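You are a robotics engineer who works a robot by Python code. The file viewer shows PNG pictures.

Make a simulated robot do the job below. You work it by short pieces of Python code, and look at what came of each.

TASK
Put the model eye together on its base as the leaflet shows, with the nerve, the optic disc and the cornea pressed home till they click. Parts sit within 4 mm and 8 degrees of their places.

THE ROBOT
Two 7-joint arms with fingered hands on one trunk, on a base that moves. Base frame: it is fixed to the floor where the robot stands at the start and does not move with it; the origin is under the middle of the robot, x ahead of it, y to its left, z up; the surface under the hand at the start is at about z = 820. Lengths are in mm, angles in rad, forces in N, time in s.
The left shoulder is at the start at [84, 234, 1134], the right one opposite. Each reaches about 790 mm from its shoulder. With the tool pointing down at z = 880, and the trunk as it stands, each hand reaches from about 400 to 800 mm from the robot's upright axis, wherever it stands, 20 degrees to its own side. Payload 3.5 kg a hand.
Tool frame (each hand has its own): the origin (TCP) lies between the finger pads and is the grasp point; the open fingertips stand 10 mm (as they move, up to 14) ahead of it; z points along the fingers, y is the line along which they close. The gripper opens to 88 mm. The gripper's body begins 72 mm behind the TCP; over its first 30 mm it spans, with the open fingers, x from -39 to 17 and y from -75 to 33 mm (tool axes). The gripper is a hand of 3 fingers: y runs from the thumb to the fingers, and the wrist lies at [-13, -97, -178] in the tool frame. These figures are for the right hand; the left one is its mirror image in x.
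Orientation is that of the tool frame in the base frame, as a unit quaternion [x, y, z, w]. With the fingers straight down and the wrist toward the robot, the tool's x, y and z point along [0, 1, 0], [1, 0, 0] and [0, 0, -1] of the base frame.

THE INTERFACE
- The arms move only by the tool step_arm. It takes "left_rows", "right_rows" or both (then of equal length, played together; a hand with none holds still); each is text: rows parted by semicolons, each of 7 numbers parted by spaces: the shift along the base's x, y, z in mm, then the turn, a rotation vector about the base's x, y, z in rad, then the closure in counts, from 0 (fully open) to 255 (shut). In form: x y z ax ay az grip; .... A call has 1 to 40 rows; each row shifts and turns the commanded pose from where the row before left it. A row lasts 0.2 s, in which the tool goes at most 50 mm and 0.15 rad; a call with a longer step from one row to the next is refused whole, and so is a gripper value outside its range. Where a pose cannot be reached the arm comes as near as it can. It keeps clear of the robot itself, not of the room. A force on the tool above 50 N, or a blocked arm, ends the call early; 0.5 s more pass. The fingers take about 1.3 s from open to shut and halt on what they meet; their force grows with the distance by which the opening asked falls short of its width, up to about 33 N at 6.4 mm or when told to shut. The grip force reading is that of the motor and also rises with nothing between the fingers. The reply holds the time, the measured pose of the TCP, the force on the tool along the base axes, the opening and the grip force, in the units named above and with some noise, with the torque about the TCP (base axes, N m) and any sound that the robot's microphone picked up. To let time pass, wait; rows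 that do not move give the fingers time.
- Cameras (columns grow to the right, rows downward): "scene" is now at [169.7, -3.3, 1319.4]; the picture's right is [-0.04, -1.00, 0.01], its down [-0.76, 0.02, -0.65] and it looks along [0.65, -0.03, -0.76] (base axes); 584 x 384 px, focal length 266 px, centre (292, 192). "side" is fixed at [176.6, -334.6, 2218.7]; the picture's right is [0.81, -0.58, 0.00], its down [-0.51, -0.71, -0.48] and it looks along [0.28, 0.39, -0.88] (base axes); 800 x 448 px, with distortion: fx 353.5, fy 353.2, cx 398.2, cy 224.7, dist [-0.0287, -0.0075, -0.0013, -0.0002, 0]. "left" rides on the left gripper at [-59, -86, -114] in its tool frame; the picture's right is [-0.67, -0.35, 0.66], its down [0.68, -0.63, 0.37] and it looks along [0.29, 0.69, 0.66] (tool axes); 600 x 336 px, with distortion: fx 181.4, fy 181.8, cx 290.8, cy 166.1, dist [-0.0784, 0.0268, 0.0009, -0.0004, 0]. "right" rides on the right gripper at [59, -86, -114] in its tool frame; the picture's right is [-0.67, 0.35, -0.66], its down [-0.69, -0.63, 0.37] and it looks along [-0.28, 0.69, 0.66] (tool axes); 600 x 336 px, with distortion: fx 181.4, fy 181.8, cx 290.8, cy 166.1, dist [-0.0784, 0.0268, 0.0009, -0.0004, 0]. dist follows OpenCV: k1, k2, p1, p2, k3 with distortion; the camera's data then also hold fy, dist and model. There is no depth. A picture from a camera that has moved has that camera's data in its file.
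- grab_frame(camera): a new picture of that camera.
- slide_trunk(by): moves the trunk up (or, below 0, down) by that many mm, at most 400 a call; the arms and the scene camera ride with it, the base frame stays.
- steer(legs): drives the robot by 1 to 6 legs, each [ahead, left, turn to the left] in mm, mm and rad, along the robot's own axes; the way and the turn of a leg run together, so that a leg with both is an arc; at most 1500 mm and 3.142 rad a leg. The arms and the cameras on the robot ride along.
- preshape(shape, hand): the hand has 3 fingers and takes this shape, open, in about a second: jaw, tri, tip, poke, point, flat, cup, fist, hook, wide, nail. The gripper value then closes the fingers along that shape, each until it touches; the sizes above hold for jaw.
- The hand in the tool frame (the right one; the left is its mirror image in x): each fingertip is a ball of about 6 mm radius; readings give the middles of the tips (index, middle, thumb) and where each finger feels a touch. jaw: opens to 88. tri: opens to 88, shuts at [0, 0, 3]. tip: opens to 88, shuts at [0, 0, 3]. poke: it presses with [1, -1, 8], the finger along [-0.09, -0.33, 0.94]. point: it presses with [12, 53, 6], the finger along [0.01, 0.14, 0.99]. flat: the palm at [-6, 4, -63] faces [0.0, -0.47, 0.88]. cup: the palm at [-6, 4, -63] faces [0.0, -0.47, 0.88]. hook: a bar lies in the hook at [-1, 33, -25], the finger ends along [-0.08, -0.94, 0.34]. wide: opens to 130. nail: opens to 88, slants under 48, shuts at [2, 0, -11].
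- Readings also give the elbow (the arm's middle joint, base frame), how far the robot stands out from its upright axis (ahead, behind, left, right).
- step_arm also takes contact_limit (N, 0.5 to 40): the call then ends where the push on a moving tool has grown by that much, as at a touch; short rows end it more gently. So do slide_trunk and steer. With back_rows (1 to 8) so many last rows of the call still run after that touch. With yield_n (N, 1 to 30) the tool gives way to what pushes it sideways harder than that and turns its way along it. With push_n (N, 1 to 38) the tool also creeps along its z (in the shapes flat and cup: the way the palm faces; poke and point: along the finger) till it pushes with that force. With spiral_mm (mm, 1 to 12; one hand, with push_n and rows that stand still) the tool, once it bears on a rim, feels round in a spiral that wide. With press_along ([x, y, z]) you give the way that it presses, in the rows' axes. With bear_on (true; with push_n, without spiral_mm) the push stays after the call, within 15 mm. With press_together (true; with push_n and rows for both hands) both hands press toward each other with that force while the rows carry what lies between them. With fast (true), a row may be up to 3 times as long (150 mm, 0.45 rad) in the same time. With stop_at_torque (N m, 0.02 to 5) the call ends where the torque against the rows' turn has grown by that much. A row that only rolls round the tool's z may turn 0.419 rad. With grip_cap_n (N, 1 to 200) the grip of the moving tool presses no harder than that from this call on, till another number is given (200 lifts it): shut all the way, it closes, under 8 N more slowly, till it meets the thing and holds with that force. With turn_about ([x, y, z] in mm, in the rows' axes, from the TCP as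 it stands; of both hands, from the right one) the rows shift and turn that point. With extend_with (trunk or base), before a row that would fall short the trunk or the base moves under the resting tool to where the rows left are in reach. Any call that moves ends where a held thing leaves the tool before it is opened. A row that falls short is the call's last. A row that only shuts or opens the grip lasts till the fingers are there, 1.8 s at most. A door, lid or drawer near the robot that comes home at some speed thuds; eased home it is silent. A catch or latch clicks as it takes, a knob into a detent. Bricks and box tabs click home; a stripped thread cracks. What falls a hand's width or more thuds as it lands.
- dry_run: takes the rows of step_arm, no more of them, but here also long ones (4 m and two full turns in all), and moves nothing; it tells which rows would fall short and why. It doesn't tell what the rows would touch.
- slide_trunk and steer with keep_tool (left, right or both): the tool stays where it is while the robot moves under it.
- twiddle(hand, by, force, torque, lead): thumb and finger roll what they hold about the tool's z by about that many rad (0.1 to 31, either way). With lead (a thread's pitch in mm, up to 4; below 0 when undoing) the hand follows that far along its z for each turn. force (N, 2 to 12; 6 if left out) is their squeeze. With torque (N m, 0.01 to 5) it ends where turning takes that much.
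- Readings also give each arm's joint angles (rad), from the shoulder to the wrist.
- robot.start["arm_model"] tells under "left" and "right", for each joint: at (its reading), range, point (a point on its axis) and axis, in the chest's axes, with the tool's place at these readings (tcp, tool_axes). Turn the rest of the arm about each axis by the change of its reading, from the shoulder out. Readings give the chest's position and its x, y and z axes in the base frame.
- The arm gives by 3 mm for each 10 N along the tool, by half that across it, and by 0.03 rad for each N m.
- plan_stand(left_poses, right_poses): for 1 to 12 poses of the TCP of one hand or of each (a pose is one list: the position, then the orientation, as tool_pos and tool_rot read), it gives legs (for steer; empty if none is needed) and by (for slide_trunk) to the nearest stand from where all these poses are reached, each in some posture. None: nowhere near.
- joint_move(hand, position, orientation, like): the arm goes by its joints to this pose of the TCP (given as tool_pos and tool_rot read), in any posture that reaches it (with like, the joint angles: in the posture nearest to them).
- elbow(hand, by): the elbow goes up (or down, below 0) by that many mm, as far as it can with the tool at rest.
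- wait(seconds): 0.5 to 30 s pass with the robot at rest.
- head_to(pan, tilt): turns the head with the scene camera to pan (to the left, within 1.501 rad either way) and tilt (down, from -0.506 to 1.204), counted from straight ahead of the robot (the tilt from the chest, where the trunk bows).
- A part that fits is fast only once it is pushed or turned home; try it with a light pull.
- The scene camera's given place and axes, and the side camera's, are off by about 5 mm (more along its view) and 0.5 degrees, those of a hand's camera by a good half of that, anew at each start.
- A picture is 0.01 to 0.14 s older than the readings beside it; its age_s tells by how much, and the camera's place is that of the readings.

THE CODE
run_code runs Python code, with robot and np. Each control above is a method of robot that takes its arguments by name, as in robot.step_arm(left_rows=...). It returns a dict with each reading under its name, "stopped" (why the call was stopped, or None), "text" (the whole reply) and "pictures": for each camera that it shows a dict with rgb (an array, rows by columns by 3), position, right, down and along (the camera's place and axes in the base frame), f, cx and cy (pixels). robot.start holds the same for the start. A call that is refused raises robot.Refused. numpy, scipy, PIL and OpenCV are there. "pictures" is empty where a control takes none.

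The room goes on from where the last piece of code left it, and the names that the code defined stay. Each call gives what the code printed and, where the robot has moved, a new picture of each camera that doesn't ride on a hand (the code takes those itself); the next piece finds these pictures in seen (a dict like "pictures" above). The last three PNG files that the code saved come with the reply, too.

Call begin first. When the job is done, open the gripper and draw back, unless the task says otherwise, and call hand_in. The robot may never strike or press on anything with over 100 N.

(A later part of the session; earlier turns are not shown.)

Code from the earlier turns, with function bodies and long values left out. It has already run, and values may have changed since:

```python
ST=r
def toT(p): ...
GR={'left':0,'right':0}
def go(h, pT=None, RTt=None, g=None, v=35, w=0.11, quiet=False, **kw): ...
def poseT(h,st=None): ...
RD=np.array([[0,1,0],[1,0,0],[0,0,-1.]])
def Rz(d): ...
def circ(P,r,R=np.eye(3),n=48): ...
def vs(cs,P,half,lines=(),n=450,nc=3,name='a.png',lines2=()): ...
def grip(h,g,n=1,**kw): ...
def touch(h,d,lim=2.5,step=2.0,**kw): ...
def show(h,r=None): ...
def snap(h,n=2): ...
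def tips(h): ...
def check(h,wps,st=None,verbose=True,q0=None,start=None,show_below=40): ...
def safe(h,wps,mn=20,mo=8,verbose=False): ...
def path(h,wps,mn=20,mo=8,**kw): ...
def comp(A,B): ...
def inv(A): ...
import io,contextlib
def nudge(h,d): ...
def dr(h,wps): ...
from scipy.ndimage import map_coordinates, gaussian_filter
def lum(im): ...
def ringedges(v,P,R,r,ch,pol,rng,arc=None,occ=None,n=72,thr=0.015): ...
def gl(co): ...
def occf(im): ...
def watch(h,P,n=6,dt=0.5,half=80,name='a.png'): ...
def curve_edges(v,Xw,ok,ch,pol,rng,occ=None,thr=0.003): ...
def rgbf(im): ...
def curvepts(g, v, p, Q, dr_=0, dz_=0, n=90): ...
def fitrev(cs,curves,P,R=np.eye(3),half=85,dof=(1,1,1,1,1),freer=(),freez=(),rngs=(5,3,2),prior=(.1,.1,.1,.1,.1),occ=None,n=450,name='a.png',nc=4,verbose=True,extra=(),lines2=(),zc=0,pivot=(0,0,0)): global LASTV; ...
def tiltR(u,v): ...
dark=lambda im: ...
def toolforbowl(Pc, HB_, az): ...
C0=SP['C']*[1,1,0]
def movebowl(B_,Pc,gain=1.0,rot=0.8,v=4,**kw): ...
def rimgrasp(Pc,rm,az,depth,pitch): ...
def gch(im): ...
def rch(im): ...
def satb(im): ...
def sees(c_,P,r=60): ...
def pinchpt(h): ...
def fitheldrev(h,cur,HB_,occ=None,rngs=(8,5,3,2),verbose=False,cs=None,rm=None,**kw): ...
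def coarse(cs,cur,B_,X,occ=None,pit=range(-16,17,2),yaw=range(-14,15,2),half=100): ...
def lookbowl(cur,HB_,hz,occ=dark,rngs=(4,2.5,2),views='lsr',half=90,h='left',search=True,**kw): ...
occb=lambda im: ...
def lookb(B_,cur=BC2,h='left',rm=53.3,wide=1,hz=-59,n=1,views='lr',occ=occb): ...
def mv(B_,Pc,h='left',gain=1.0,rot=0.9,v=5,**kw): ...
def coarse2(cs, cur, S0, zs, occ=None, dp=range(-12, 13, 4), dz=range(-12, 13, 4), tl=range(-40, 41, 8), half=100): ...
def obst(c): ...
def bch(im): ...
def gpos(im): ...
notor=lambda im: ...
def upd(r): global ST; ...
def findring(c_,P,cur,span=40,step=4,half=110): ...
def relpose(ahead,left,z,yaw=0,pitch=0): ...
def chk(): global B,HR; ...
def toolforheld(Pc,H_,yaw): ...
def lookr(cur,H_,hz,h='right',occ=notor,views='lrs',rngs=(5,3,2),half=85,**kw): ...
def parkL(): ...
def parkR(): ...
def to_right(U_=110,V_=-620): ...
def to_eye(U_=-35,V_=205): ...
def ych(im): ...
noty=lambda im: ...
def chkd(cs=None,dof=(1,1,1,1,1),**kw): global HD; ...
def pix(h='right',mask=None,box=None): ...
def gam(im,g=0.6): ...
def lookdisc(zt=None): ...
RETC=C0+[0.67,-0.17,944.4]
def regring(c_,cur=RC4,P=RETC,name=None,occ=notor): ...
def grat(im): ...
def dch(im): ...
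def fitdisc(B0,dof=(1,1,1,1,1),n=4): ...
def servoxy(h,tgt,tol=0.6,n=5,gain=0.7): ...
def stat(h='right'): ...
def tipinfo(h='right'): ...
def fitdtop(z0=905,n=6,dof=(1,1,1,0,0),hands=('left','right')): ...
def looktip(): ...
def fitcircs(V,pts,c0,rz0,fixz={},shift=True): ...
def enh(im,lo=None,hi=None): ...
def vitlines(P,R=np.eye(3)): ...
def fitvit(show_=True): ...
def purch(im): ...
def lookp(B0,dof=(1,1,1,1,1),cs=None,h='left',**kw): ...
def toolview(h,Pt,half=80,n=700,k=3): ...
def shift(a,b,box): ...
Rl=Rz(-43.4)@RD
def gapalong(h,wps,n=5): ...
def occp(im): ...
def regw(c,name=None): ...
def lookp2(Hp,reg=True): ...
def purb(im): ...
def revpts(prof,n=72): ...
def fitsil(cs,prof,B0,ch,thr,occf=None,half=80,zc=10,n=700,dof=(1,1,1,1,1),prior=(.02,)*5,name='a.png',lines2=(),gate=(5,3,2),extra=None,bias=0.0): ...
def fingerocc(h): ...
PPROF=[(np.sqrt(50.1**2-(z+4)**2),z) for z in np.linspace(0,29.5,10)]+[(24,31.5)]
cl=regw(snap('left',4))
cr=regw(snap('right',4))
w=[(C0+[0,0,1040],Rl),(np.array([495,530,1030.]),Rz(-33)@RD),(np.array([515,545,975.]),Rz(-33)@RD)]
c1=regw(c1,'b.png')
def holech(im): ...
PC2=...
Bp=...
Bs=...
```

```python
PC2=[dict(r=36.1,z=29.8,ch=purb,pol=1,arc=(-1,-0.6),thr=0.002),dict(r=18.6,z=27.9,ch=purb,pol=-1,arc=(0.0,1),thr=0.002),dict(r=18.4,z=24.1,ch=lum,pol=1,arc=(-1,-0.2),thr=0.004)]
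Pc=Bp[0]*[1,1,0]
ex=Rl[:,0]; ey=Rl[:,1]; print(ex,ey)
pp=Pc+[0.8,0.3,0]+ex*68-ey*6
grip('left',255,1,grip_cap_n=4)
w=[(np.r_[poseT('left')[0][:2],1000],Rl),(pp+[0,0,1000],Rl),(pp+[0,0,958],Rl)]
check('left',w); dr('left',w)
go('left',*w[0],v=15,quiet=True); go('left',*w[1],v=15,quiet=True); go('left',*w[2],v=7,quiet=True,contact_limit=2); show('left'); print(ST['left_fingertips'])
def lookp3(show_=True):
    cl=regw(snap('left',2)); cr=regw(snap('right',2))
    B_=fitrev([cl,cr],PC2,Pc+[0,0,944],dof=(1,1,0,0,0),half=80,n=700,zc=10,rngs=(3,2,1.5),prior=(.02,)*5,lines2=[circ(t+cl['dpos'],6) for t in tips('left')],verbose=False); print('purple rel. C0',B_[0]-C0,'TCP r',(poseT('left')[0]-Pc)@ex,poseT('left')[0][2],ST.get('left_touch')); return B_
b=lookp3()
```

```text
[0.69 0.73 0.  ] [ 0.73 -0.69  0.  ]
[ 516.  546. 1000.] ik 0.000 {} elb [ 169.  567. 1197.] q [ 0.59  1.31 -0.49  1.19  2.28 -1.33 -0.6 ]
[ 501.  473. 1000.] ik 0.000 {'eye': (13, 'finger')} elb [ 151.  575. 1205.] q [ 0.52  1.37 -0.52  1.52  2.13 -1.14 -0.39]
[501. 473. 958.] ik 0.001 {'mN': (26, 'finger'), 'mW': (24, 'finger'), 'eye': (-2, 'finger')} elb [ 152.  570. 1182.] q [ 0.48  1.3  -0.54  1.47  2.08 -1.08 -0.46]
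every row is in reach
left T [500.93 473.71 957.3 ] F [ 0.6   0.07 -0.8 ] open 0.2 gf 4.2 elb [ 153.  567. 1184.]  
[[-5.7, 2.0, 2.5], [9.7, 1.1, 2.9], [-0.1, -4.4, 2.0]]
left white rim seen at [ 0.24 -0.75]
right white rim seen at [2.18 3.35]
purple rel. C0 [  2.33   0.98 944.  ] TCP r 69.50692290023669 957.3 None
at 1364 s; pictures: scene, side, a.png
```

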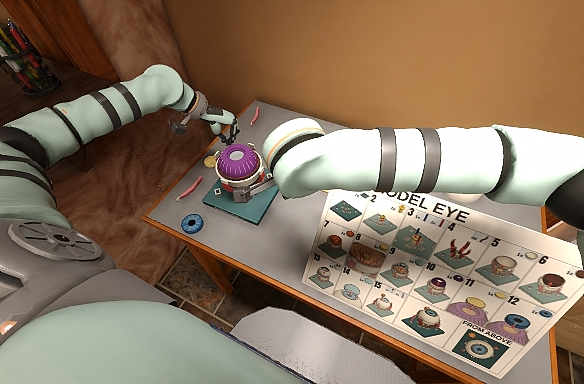

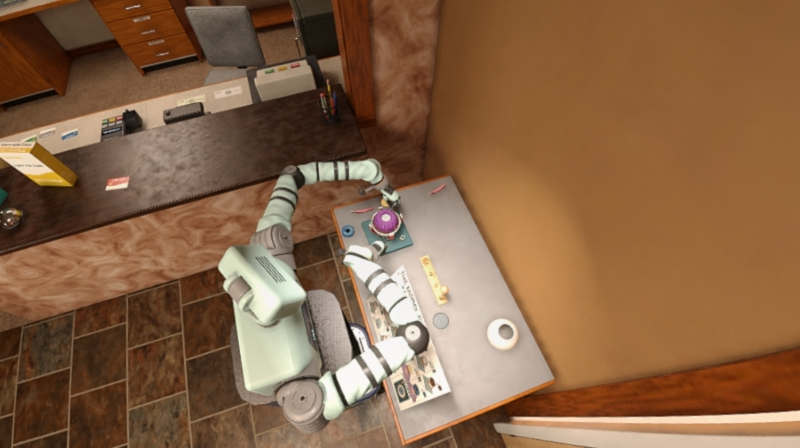

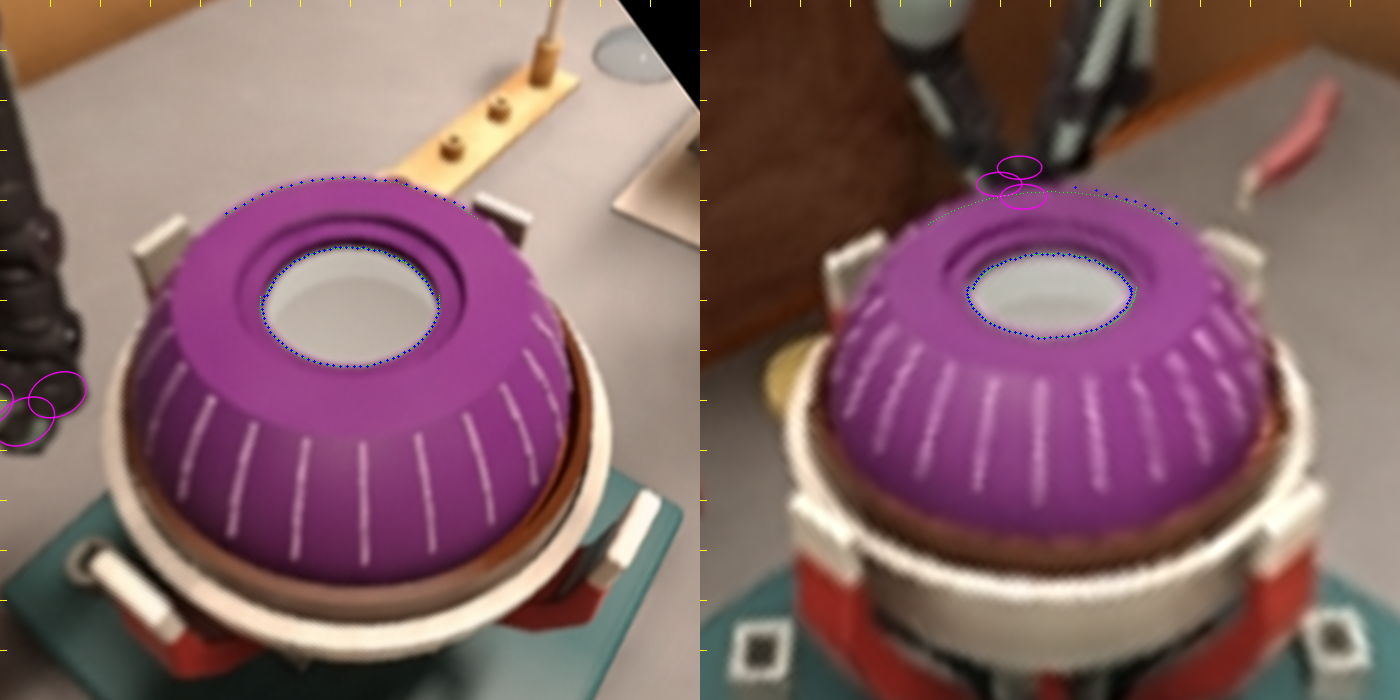

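```python
nudge('left',ey*4.5-ex*6); b=lookp3()
for i in range(8):
    nudge('left',-ex*1.0); F=toT(ST['left_mean force'])
    with contextlib.redirect_stdout(io.StringIO()): b=lookp3()
    print(b[0]-C0,'r %.1f'%((poseT('left')[0]-Pc)@ex),'F',F,ST.get('left_touch'))
    if (b[0]-C0)[:2]@ex[:2]<0.9 or F@ex>1.2: break
```

```text
left white rim seen at [-0.1  -0.94]
right white rim seen at [2.39 3.35]
purple rel. C0 [  2.67   0.74 944.  ] TCP r 62.46420556221653 959.1 None
[  2.53   0.89 944.  ] r 61.8 F [ 0.05 -0.01  0.12] None
[  2.24   1.25 944.  ] r 60.9 F [ 0.05 -0.48  0.42] None
[  2.57   0.91 944.  ] r 59.1 F [-0.02  0.3   0.11] None
[  2.44   1.   944.  ] r 58.1 F [-0.28  0.03  0.06] None
[  2.33   1.04 944.  ] r 57.3 F [-0.11 -0.15  0.42] None
[  1.82   0.52 944.  ] r 57.2 F [-0.22  0.51  0.53] None
[  1.49   0.13 944.  ] r 56.5 F [ 0.45 -0.2   0.  ] None
[  0.54  -1.44 944.  ] r 55.6 F [0.04 0.39 0.22] None
at 1370 s; pictures: scene, side, a.png
```

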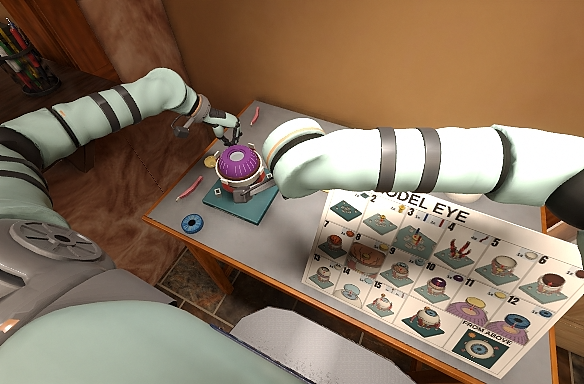

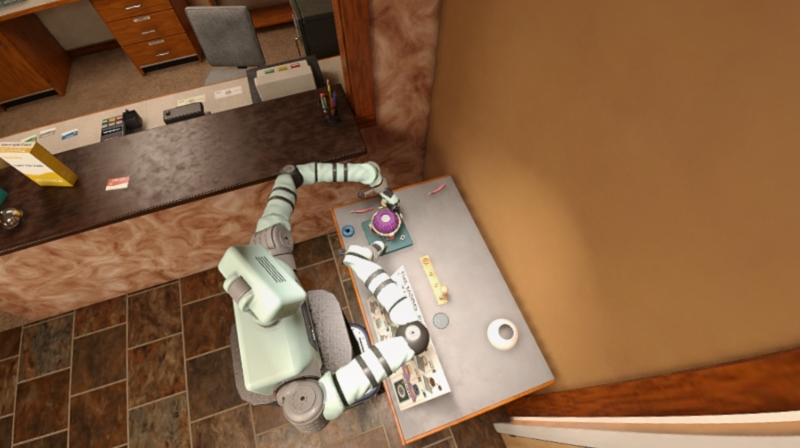

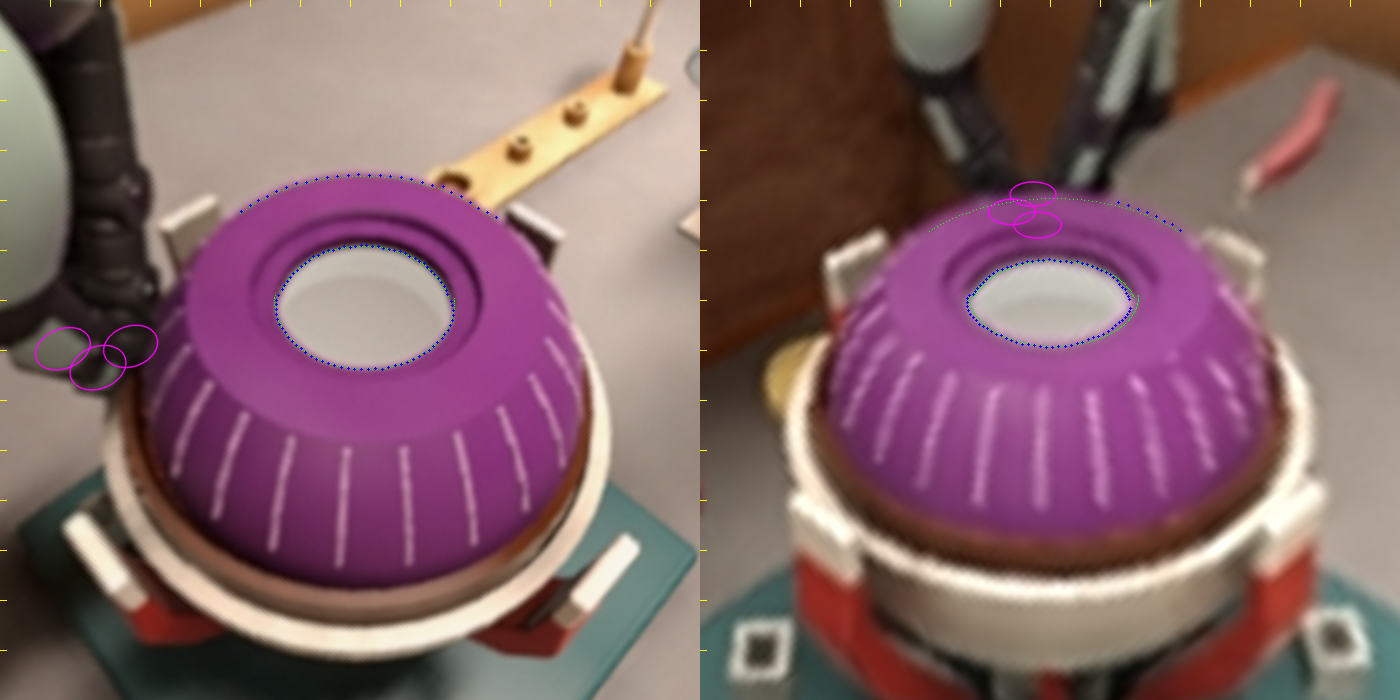

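```python
nudge('left',ex*8); go('left',poseT('left')[0]+[0,0,40],v=10,quiet=True)
path('left',[(np.array([515,545,985.]),Rz(-33)@RD)],v=20,mn=25); upd(robot.wait(seconds=0.5))
c1=regw(snap('left',4)); cr=regw(snap('right',4))
Bp=fitrev([c1,cr],PC2,C0+[0.5,-1.4,944],half=70,n=700,zc=15,rngs=(3,2,1.5),prior=(.02,)*5); print(Bp[0]-C0,'top',Bp[0]+Bp[1][:,2]*30-C0)
LV=[c1]
```

```text
left T [515.42 545.62 985.3 ] F [ 0.18 -0.26  0.2 ] open 0.2 gf 4.5 elb [ 154.  569. 1197.]  
left white rim seen at [-0.38 -2.85]
right white rim seen at [2.54 3.43]
fit [455.89 416.61 944.32] axis deg [-0.23 -0.04] r [np.float64(36.1), np.float64(18.6), np.float64(18.4)] z [np.float64(29.8), np.float64(27.9), np.float64(24.1)] med px 0.13 n [111, 102]
[  0.22  -0.99 944.32] top [  0.1   -1.01 974.32]
at 1374 s; pictures: scene, side, a.png
```

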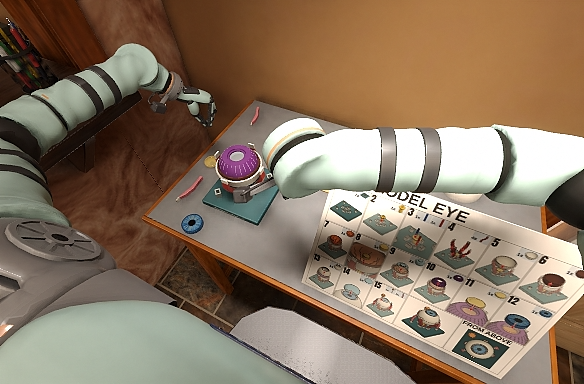

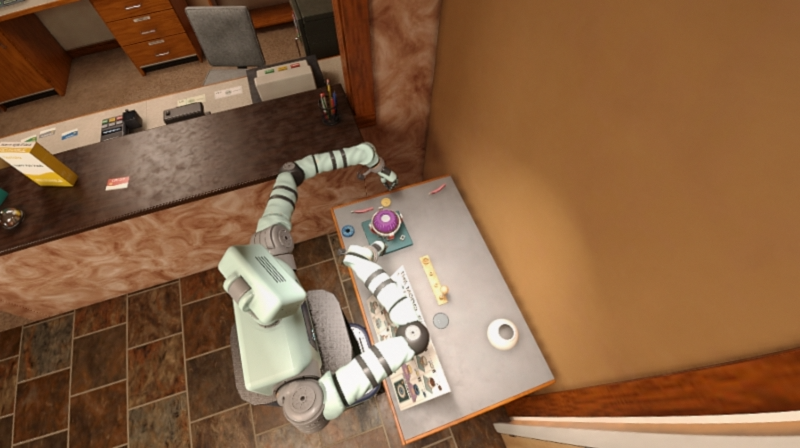

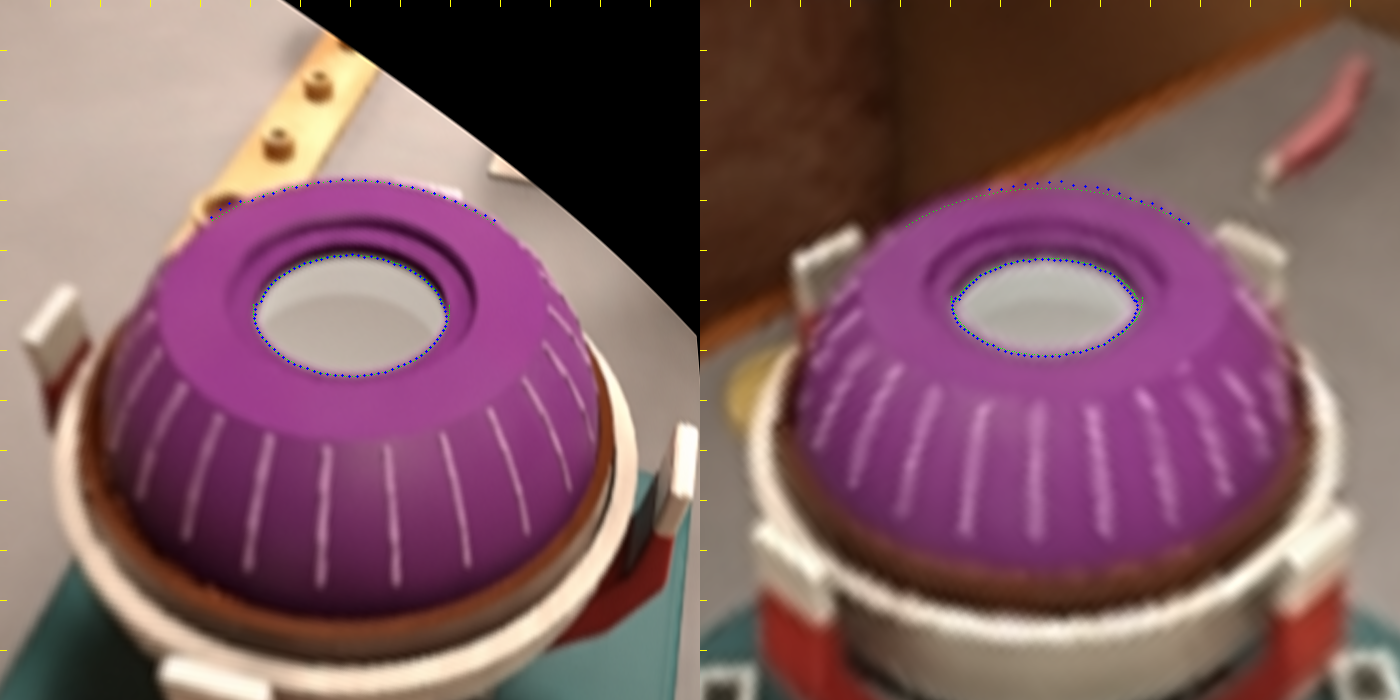

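```python
PTOP=C0+[0.2,-1.0,974.1]
Rn=Rz(-8)@RD; LEN=np.array([505,578,0.])
GR['left']=70
w=[(np.array([505,578,960.]),Rn),(np.array([505,578,880.]),Rn),(np.array([505,578,829.]),Rn)]
check('left',w); dr('left',w)
for p,R in [(np.array([470,575,985.]),Rn),(np.array([440,580,900.]),Rz(-15)@RD),(np.array([505,578,875.]),Rn)]:
    if safe('left',[(p,R)],mn=25):
        go('left',p,R,v=20,quiet=True); upd(robot.wait(seconds=0.5)); LV.append(snap('left',4))
LV[0].pop('dpos',None)
V=vs(LV,LEN+[0,0,824],35,n=500,nc=4)
```

```text
[505. 578. 960.] ik 0.000 {'counter': (33, 'wrist')} elb [ 131.  583. 1212.] q [ 0.43  1.44 -0.61  1.41  1.82 -0.79  0.03]
[505. 578. 880.] ik 0.002 {'counter': (16, 'wrist')} elb [ 142.  568. 1161.] q [ 0.41  1.27 -0.64  1.25  1.75 -0.69 -0.11]
[505. 578. 829.] ik 0.000 {'counter': (16, 'wrist'), 'mW': (33, 'cam'), 'eye': (38, 'cam'), 'ftable': (-1, 'finger')} elb [ 152.  551. 1127.] q [ 0.4   1.14 -0.64  1.1   1.76 -0.64 -0.26]
every row is in reach
[440. 580. 900.] ik 0.002 {'counter': (3, 'wrist')} elb [  88.  589. 1201.] q [ 0.14  1.45 -0.51  1.48  1.94 -0.62 -0.31]
[505. 578. 875.] ik 0.000 {'counter': (16, 'wrist')} elb [ 142.  566. 1157.] q [ 0.4   1.25 -0.62  1.25  1.73 -0.69 -0.11]
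at 1376 s; pictures: scene, side, a.png
```

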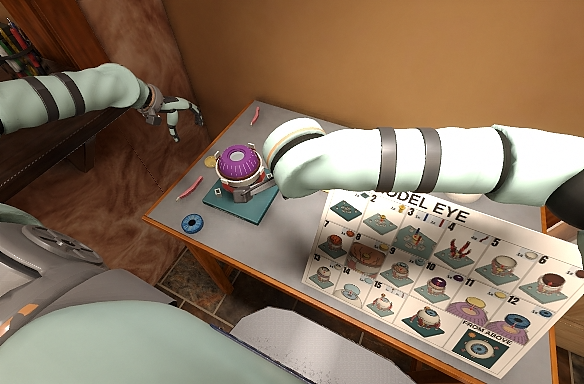

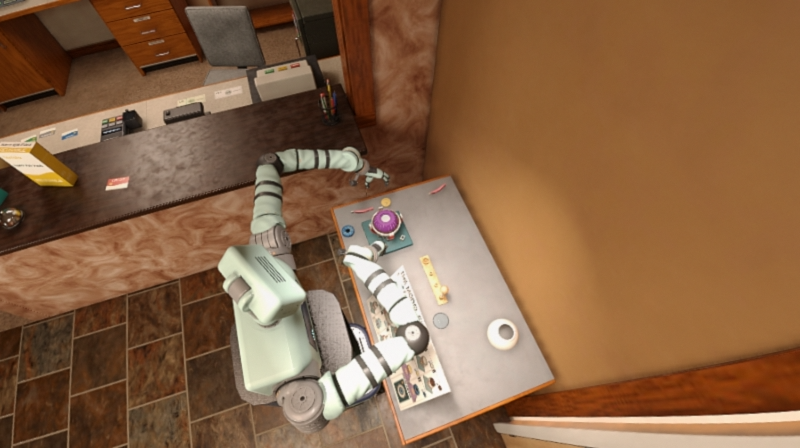

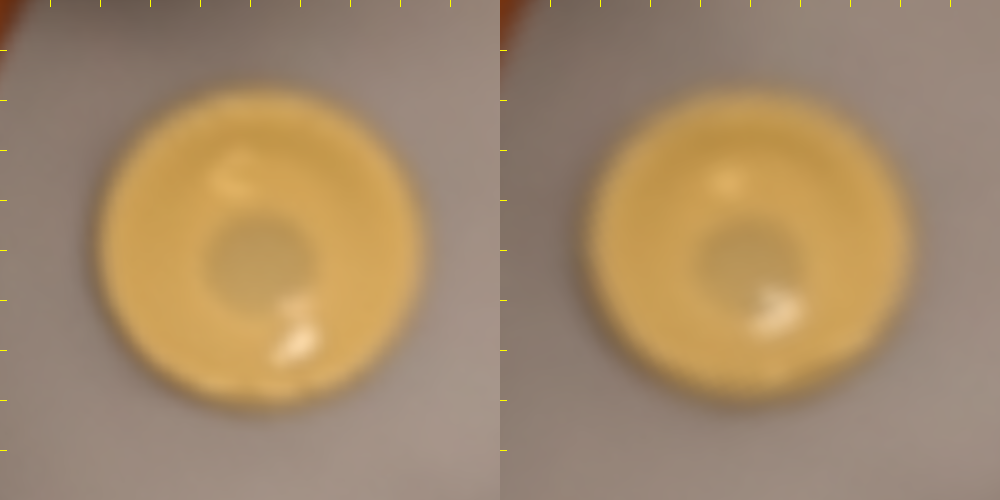

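```python
for yaw in (-2,2):
    Rn=Rz(yaw)@RD; print(yaw)
    check('left',[(np.array([505,577,960.]),Rn),(np.array([505,577,875.]),Rn),(np.array([505,577,829.]),Rn)])
Rn=Rz(-1)@RD
path('left',[(np.array([505,577,960.]),Rn),(np.array([505,577,870.]),Rn)],v=15,mn=22); upd(robot.wait(seconds=0.5)); LV.append(snap('left',4))
def ylw(im):
    a=gaussian_filter(np.asarray(im,np.float32),(1.5,1.5,0)); return np.clip((a[...,1]-a[...,2])/(a.sum(-1)/3+15),0,0.6)
LC=[dict(r=22.7,z=0,ch=ylw,pol=1,thr=0.002)]
Bl=fitrev(LV,LC,LEN+[0,0,826],dof=(1,1,1,0,0),half=35,n=500,nc=4,freer=[0],rngs=(4,3,2),prior=(.02,)*5)
```

```text
-2
[505. 577. 960.] ik 0.000 {} elb [ 129.  583. 1216.] q [ 0.43  1.46 -0.62  1.46  1.67 -0.77  0.26]
[505. 577. 875.] ik 0.002 {'counter': (27, 'wrist'), 'mW': (35, 'cam'), 'eye': (28, 'cam')} elb [ 141.  569. 1162.] q [ 0.4   1.28 -0.67  1.3   1.57 -0.65  0.14]
[505. 577. 829.] ik 0.000 {'counter': (27, 'wrist'), 'mW': (21, 'cam'), 'eye': (26, 'cam'), 'ftable': (-1, 'finger')} elb [ 149.  554. 1132.] q [ 0.4   1.16 -0.68  1.17  1.57 -0.59  0.02]
2
[505. 577. 960.] ik 0.000 {} elb [ 129.  584. 1219.] q [ 0.44  1.47 -0.65  1.49  1.58 -0.77  0.41]
[505. 577. 875.] ik 0.002 {'counter': (34, 'wrist'), 'mW': (30, 'cam'), 'eye': (21, 'cam')} elb [ 141.  570. 1165.] q [ 0.41  1.29 -0.69  1.33  1.46 -0.64  0.32]
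[505. 577. 829.] ik 0.000 {'counter': (34, 'wrist'), 'mW': (14, 'cam'), 'eye': (18, 'cam'), 'ftable': (-1, 'finger')} elb [ 149.  556. 1136.] q [ 0.41  1.18 -0.71  1.2   1.44 -0.57  0.21]
left T [505.06 579.06 868.4 ] F [0.24 0.59 0.8 ] open 62.8 gf 0.2 elb [ 144.  566. 1164.]  
fit [503.79 576.65 830.74] axis deg [0. 0.] r [np.float64(23.4)] z [np.float64(0.0)] med px 0.41 n [90, 86, 90]
at 1380 s; pictures: scene, side, a.png
```

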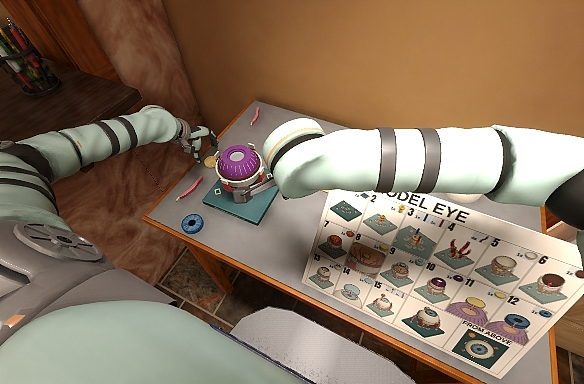

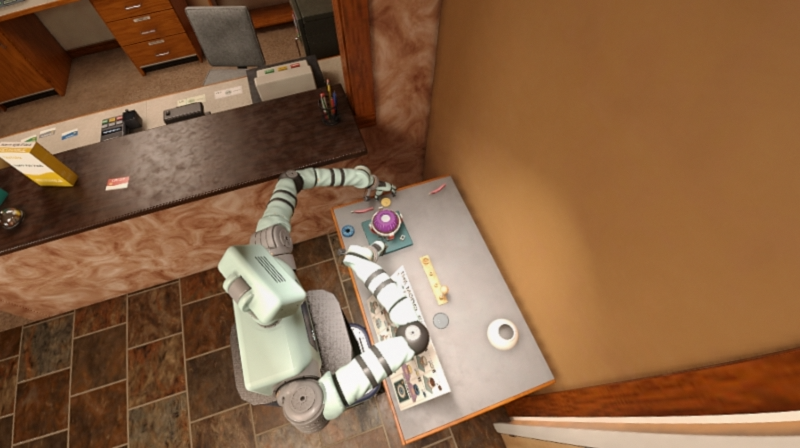

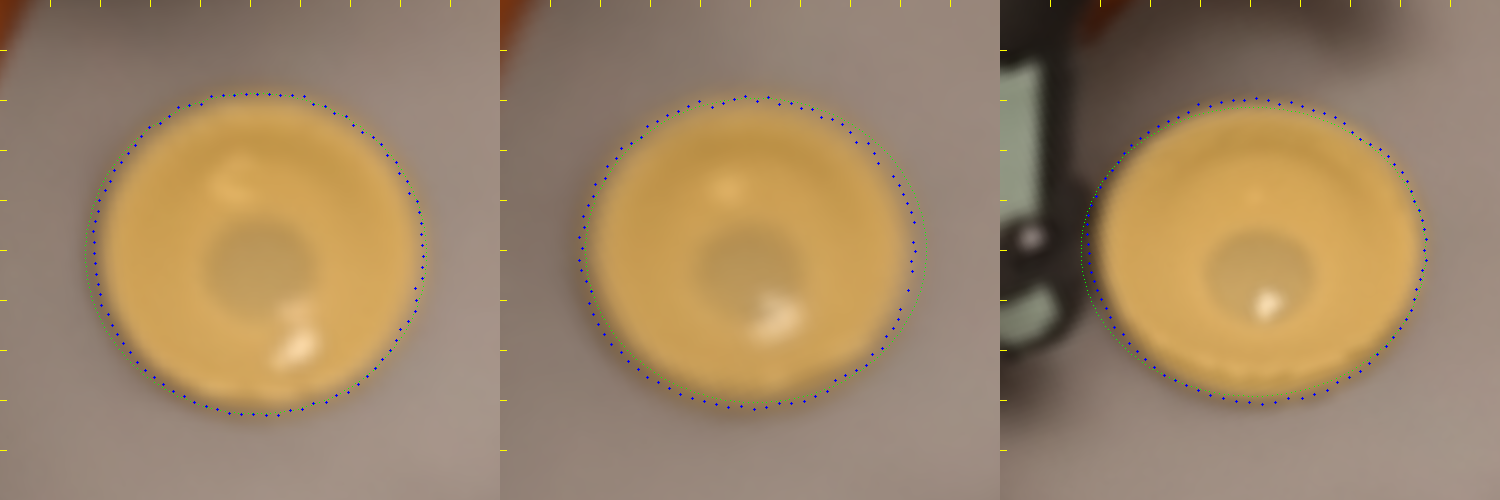

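```python
LC=[dict(r=22.8,z=2.4,ch=ylw,pol=1,thr=0.002,arc=(-1,-0.1)),dict(r=22.8,z=-2.4,ch=ylw,pol=1,thr=0.002,arc=(0.1,1))]
Bl=fitrev(LV[-1:],LC,LEN+[0,0,826.5],dof=(1,1,0,0,0),half=35,n=500,freer=[0,1],rngs=(4,3,2),prior=(.02,)*5,name='b.png')
LEN=Bl[0]*[1,1,0]
pt=LEN-Rn@np.array([1.2,0,0])
go('left',pt+[0,0,838],Rn,g=85,v=8,quiet=True,contact_limit=3); show('left')
r=touch('left',[0,0,-12],lim=1.5,step=1.0); print(ST['left_fingertips'])
def lookl(B0,dof=(1,1,0,0,0),h='left',cs=None,half=45,**kw):
    cs=cs or [snap(h,3)]
    B_=fitrev(cs,LC,*B0,dof=dof,half=half,n=700,rngs=(4,3,2),prior=(.05,)*5,occ=occp,lines2=[circ(t,6) for t in tips(h)],**kw)
    H_=comp(inv(poseT(h)),B_); print('  in tool',H_[0],H_[1][:,2],'tips in part',[np.round([np.hypot(*x[:2]),x[2]],1).tolist() for x in (np.array(tips(h))-B_[0])@B_[1]],ST.get(h+'_touch'))
    return B_,H_
Bl,Hl=lookl(Bl)
```

```text
fit [506.1  577.62 826.5 ] axis deg [0. 0.] r [np.float64(23.5), np.float64(23.2)] z [np.float64(2.4), np.float64(-2.4)] med px 0.19 n [84]
left T [505.56 577.33 836.7 ] F [ 0.65 -0.43  0.7 ] open 58.3 gf 0.2 elb [ 147.  557. 1141.]  
left T [506.92 577.31 830.4 ] F [0.21 0.69 0.3 ] open 58.1 gf 0.0 elb [ 149.  552. 1132.] STOP stopped in row 11 (left hand): the force on the tool changed by as much as was asked; the commanded pose now lies on the row's line, as far along as t ['left_touch: [-, [6.0, 35.8, 10.0], -]']
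[[-4.8, 36.2, 3.3], [8.7, 36.6, 2.6], [0.8, -36.1, 2.2]]
fit [506.57 577.75 826.5 ] axis deg [0. 0.] r [np.float64(22.8), np.float64(22.8)] z [np.float64(2.4), np.float64(-2.4)] med px 0.19 n [49]
  in tool [ 0.41 -0.38  3.9 ] [ 0.  0. -1.] tips in part [[36.9, 0.7], [37.9, 1.5], [35.7, 1.6]] [None, [6.0, 35.8, 10.0], None]
at 1384 s; pictures: scene, side, b.png, a.png
```

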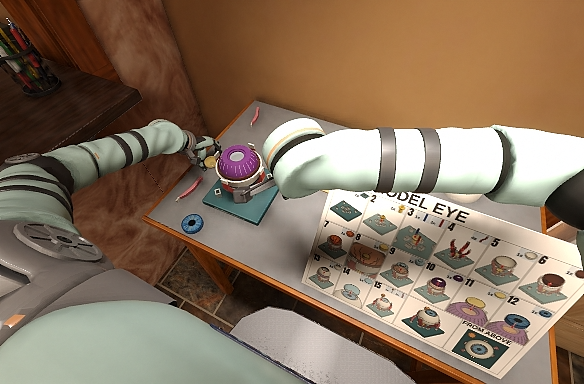

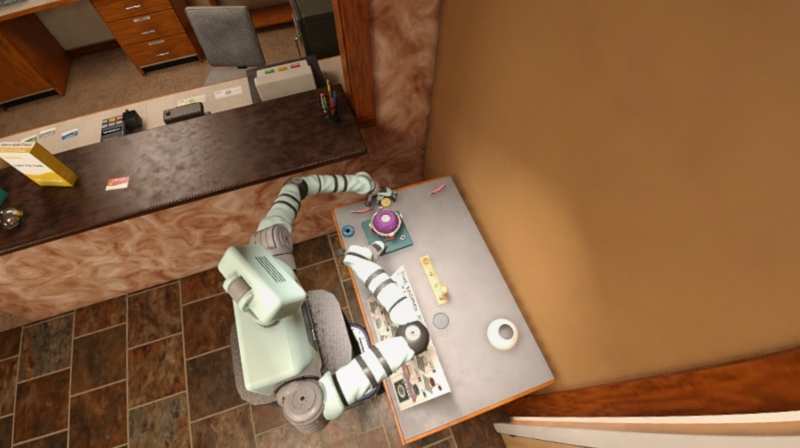

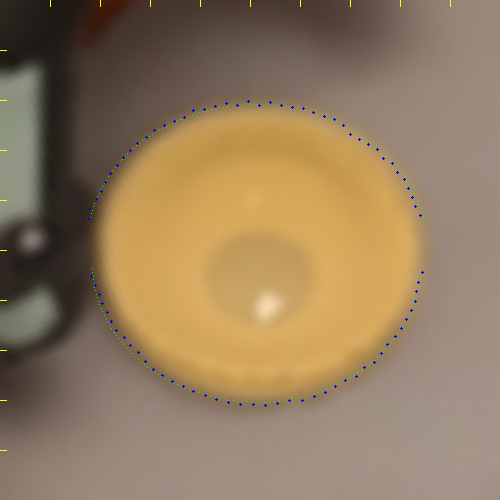

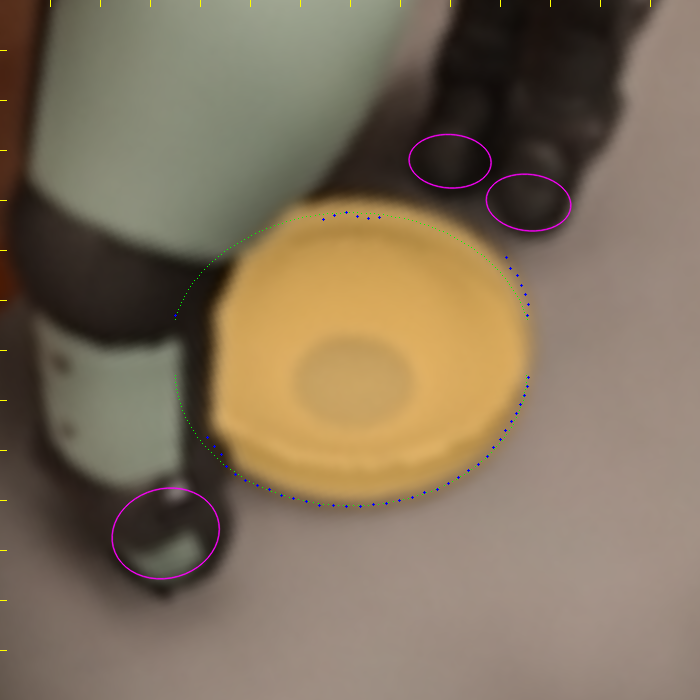

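```python
nudge('left',[0,-0.6,0.6])
grip('left',190,1,grip_cap_n=4.5); grip('left',190,2); show('left'); print(ST['left_fingertips'])
go('left',poseT('left')[0]+[0,0,12],v=4,quiet=True); show('left')
def ylw(im):
    a=gaussian_filter(np.asarray(im,np.float32),(1.5,1.5,0)); return np.clip((a[...,1]-a[...,2])/110,0,0.6)
LC=[dict(r=22.8,z=3.3,ch=ylw,pol=1,thr=0.002,arc=(-1,-0.1)),dict(r=22.8,z=-3.3,ch=ylw,pol=1,thr=0.002,arc=(0.1,1))]
Bl,Hl=lookl(comp(poseT('left'),(np.array([1,0,4.]),Hl[1])),dof=(1,1,1,1,1))
```

```text
left T [506.74 575.8  831.1 ] F [-0.21  0.36  0.2 ] open 38.9 gf 4.3 elb [ 153.  553. 1137.]  ['left_mean force: [0.06, -0.45, 0.38]', 'left_touch: [[-5.6, 20.9, 3.2], [8.1, 20.0, 3.2], [-1.7, -22.6, 2.8]]', 'right_mean force: [-0.11, -0.02, 0.11]']
[[-5.0, 26.3, 3.7], [9.1, 25.5, 3.6], [0.2, -26.4, 3.6]]
left T [507.22 576.67 841.9 ] F [-0.58  0.56  0.4 ] open 38.9 gf 4.4 elb [ 150.  556. 1147.]  ['left_touch: [[-4.2, 21.2, 2.9], [8.3, 19.7, 3.7], [-1.4, -22.0, 3.3]]']
fit [512.67 579.39 834.09] axis deg [-4.29  0.54] r [np.float64(22.8), np.float64(22.8)] z [np.float64(3.3), np.float64(-3.3)] med px 0.13 n [52]
  in tool [2.81 5.36 7.84] [ 0.01 -0.07 -1.  ] tips in part [[21.3, 2.9], [21.3, 2.9], [31.5, 6.5]] [[-4.2, 21.2, 2.9], [8.3, 19.7, 3.7], [-1.4, -22.0, 3.3]]
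at 1388 s; pictures: scene, side, a.png
```

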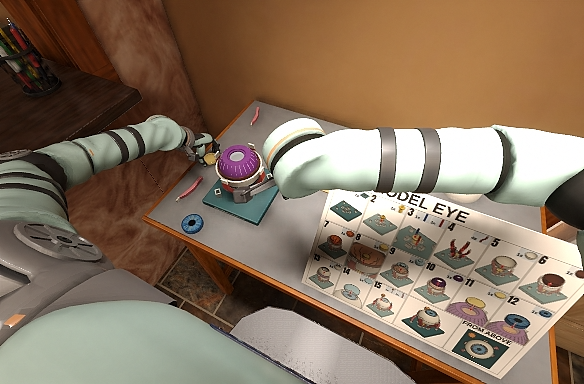

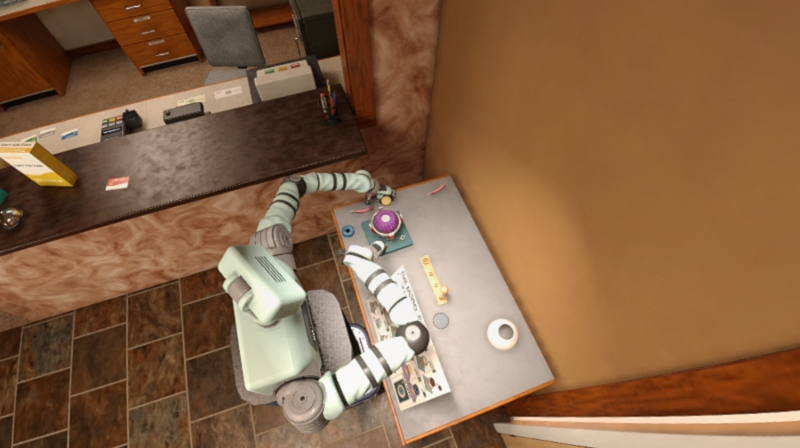

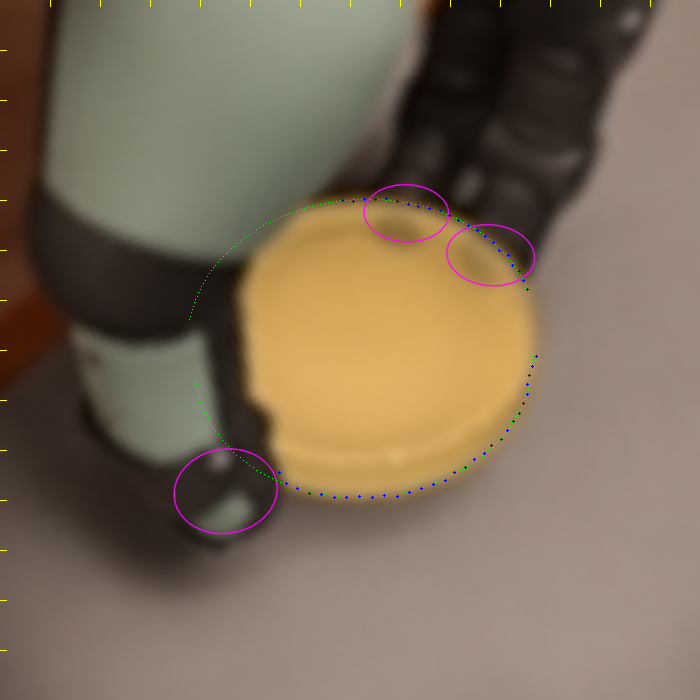

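```python
Hl=(np.array([0,-0.3,4.0]),np.diag([1.,-1,-1]))
Rk=Rz(-58)@RD
tgt=PTOP*[1,1,0]+[0.8,0.3,0]
w=[(np.array([507,577,1010.]),Rn),(tgt+[0,0,1010],Rk),(tgt+[0,0,997],Rk)]
check('left',w); dr('left',w)
go('left',*w[0],v=20,quiet=True); go('left',*w[1],v=15,w=0.08,quiet=True); go('left',*w[2],v=6,quiet=True,contact_limit=2); show('left')
def lookl2(Hl,dof=(1,1,1,1,1),cur=None,lines2=None,half=45):
    cl=regw(snap('left',2),'b.png'); cr=regw(snap('right',3))
    B0=comp(poseT('left'),Hl); B0=(B0[0]+cl['dpos'],B0[1])
    B_=fitrev([cl,cr],cur or LC,*B0,dof=dof,half=half,n=700,zc=-5,rngs=(4,3,2),prior=(.05,)*5,occ=occp,lines2=lines2 or [circ(PTOP,23.6)])
    H_=comp(inv(poseT('left')),(B_[0]-cl['dpos'],B_[1])); print('  rel. purple top',B_[0]-PTOP,'in tool',H_[0],H_[1][:,2],ST.get('left_touch'),toT(ST['left_contact_force']))
    return B_,H_
Bl,Hl=lookl2(Hl)
```

```text
[ 507.  577. 1010.] ik 0.000 {'counter': (29, 'wrist'), 'mW': (24, 'cam'), 'eye': (23, 'cam'), 'ftable': (30, 'finger')} elb [ 126.  586. 1246.] q [ 0.49  1.55 -0.61  1.51  1.75 -0.85  0.32]
[ 457.  417. 1010.] ik 0.000 {'eye': (22, 'finger')} elb [ 138.  581. 1217.] q [ 0.47  1.44 -0.51  1.74  2.22 -1.17 -0.48]
[457. 417. 997.] ik 0.001 {'eye': (9, 'finger')} elb [ 138.  580. 1210.] q [ 0.46  1.42 -0.52  1.73  2.2  -1.15 -0.49]
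every row is in reach
left T [457.23 416.44 997.3 ] F [-0.07 -0.12 -0.6 ] open 39.0 gf 4.5 elb [ 140.  575. 1207.]  ['left_touch: [[-3.3, 21.6, 2.6], [8.2, 19.9, 1.9], [0.0, -22.8, 2.9]]']
left white rim seen at [ 0.66 -0.28]
right white rim seen at [2.03 3.32]
fit [459.13 416.44 995.19] axis deg [ 1.52 -0.93] r [np.float64(22.8), np.float64(22.8)] z [np.float64(3.3), np.float64(-3.3)] med px 0.2 n [51, 72]
  rel. purple top [ 3.26 -0.17 21.09] in tool [2.02 1.59 2.12] [ 0.02  0.03 -1.  ] [[-3.3, 21.6, 2.6], [8.2, 19.9, 1.9], [0.0, -22.8, 2.9]] [-0.07 -0.12 -0.6 ]
at 1395 s; pictures: scene, side, b.png, a.png
```

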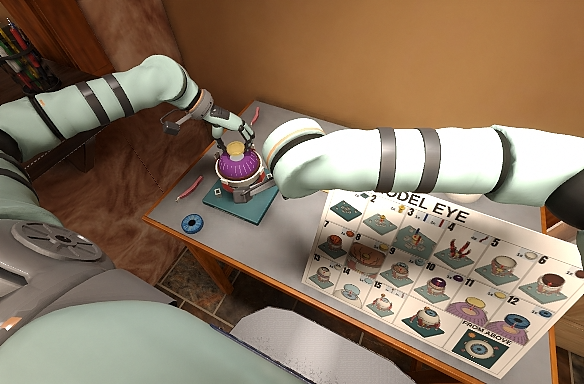

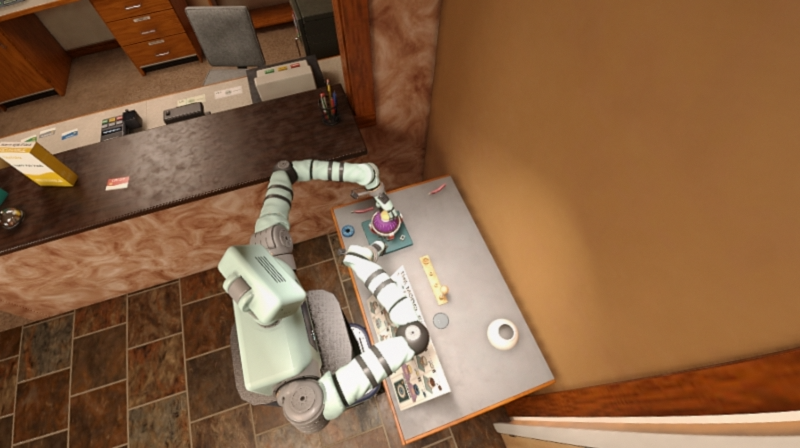

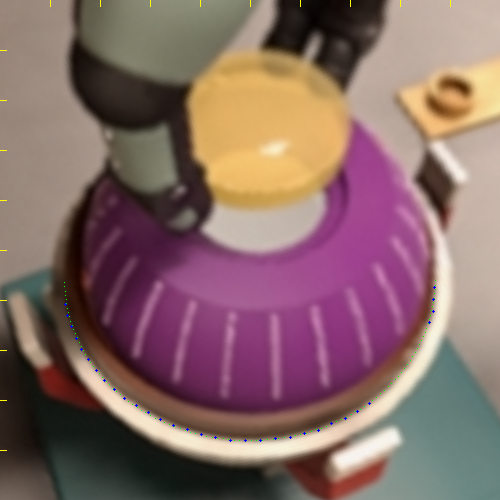

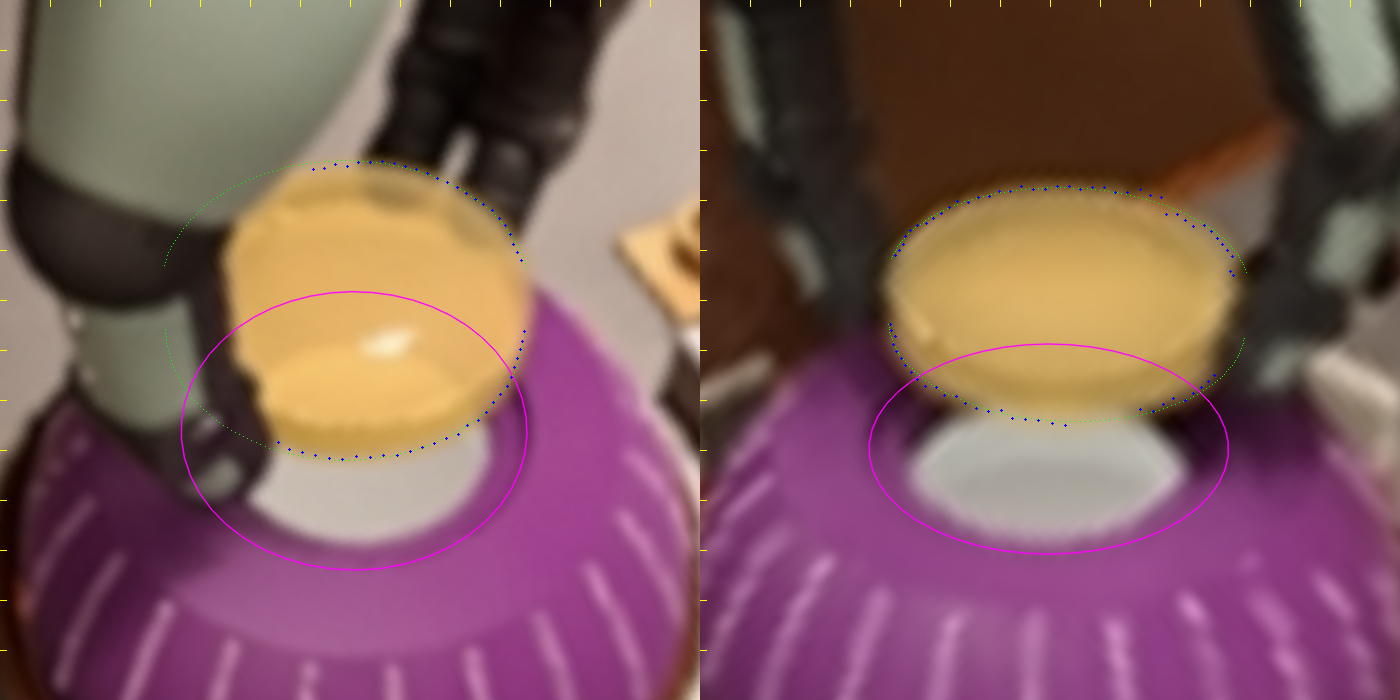

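```python
nudge('left',[-3.0,0.2,-5]); nudge('left',[0,0,-5]); show('left')
Bl,Hl=lookl2(Hl)
```

```text
left T [453.69 417.48 986.6 ] F [0.23 0.28 0.2 ] open 37.9 gf 4.5 elb [ 135.  574. 1201.]  ['left_mean force: [0.42, 0.29, -0.23]', 'left_touch: [[-3.7, 20.9, 4.2], [7.7, 20.1, 2.1], [0.2, -22.0, 3.0]]', 'right_mean force: [0.0, -0.03, 0.71]']
left white rim seen at [0.83 0.24]
right white rim seen at [2.03 3.29]
fit [456.11 416.51 984.47] axis deg [ 0.11 -0.55] r [np.float64(22.8), np.float64(22.8)] z [np.float64(3.3), np.float64(-3.3)] med px 0.23 n [52, 71]
  rel. purple top [ 0.24 -0.09 10.37] in tool [2.37 2.34 2.15] [ 0.    0.01 -1.  ] [[-3.7, 20.9, 4.2], [7.7, 20.1, 2.1], [0.2, -22.0, 3.0]] [0.23 0.28 0.2 ]
at 1396 s; pictures: scene, side, b.png, a.png
```

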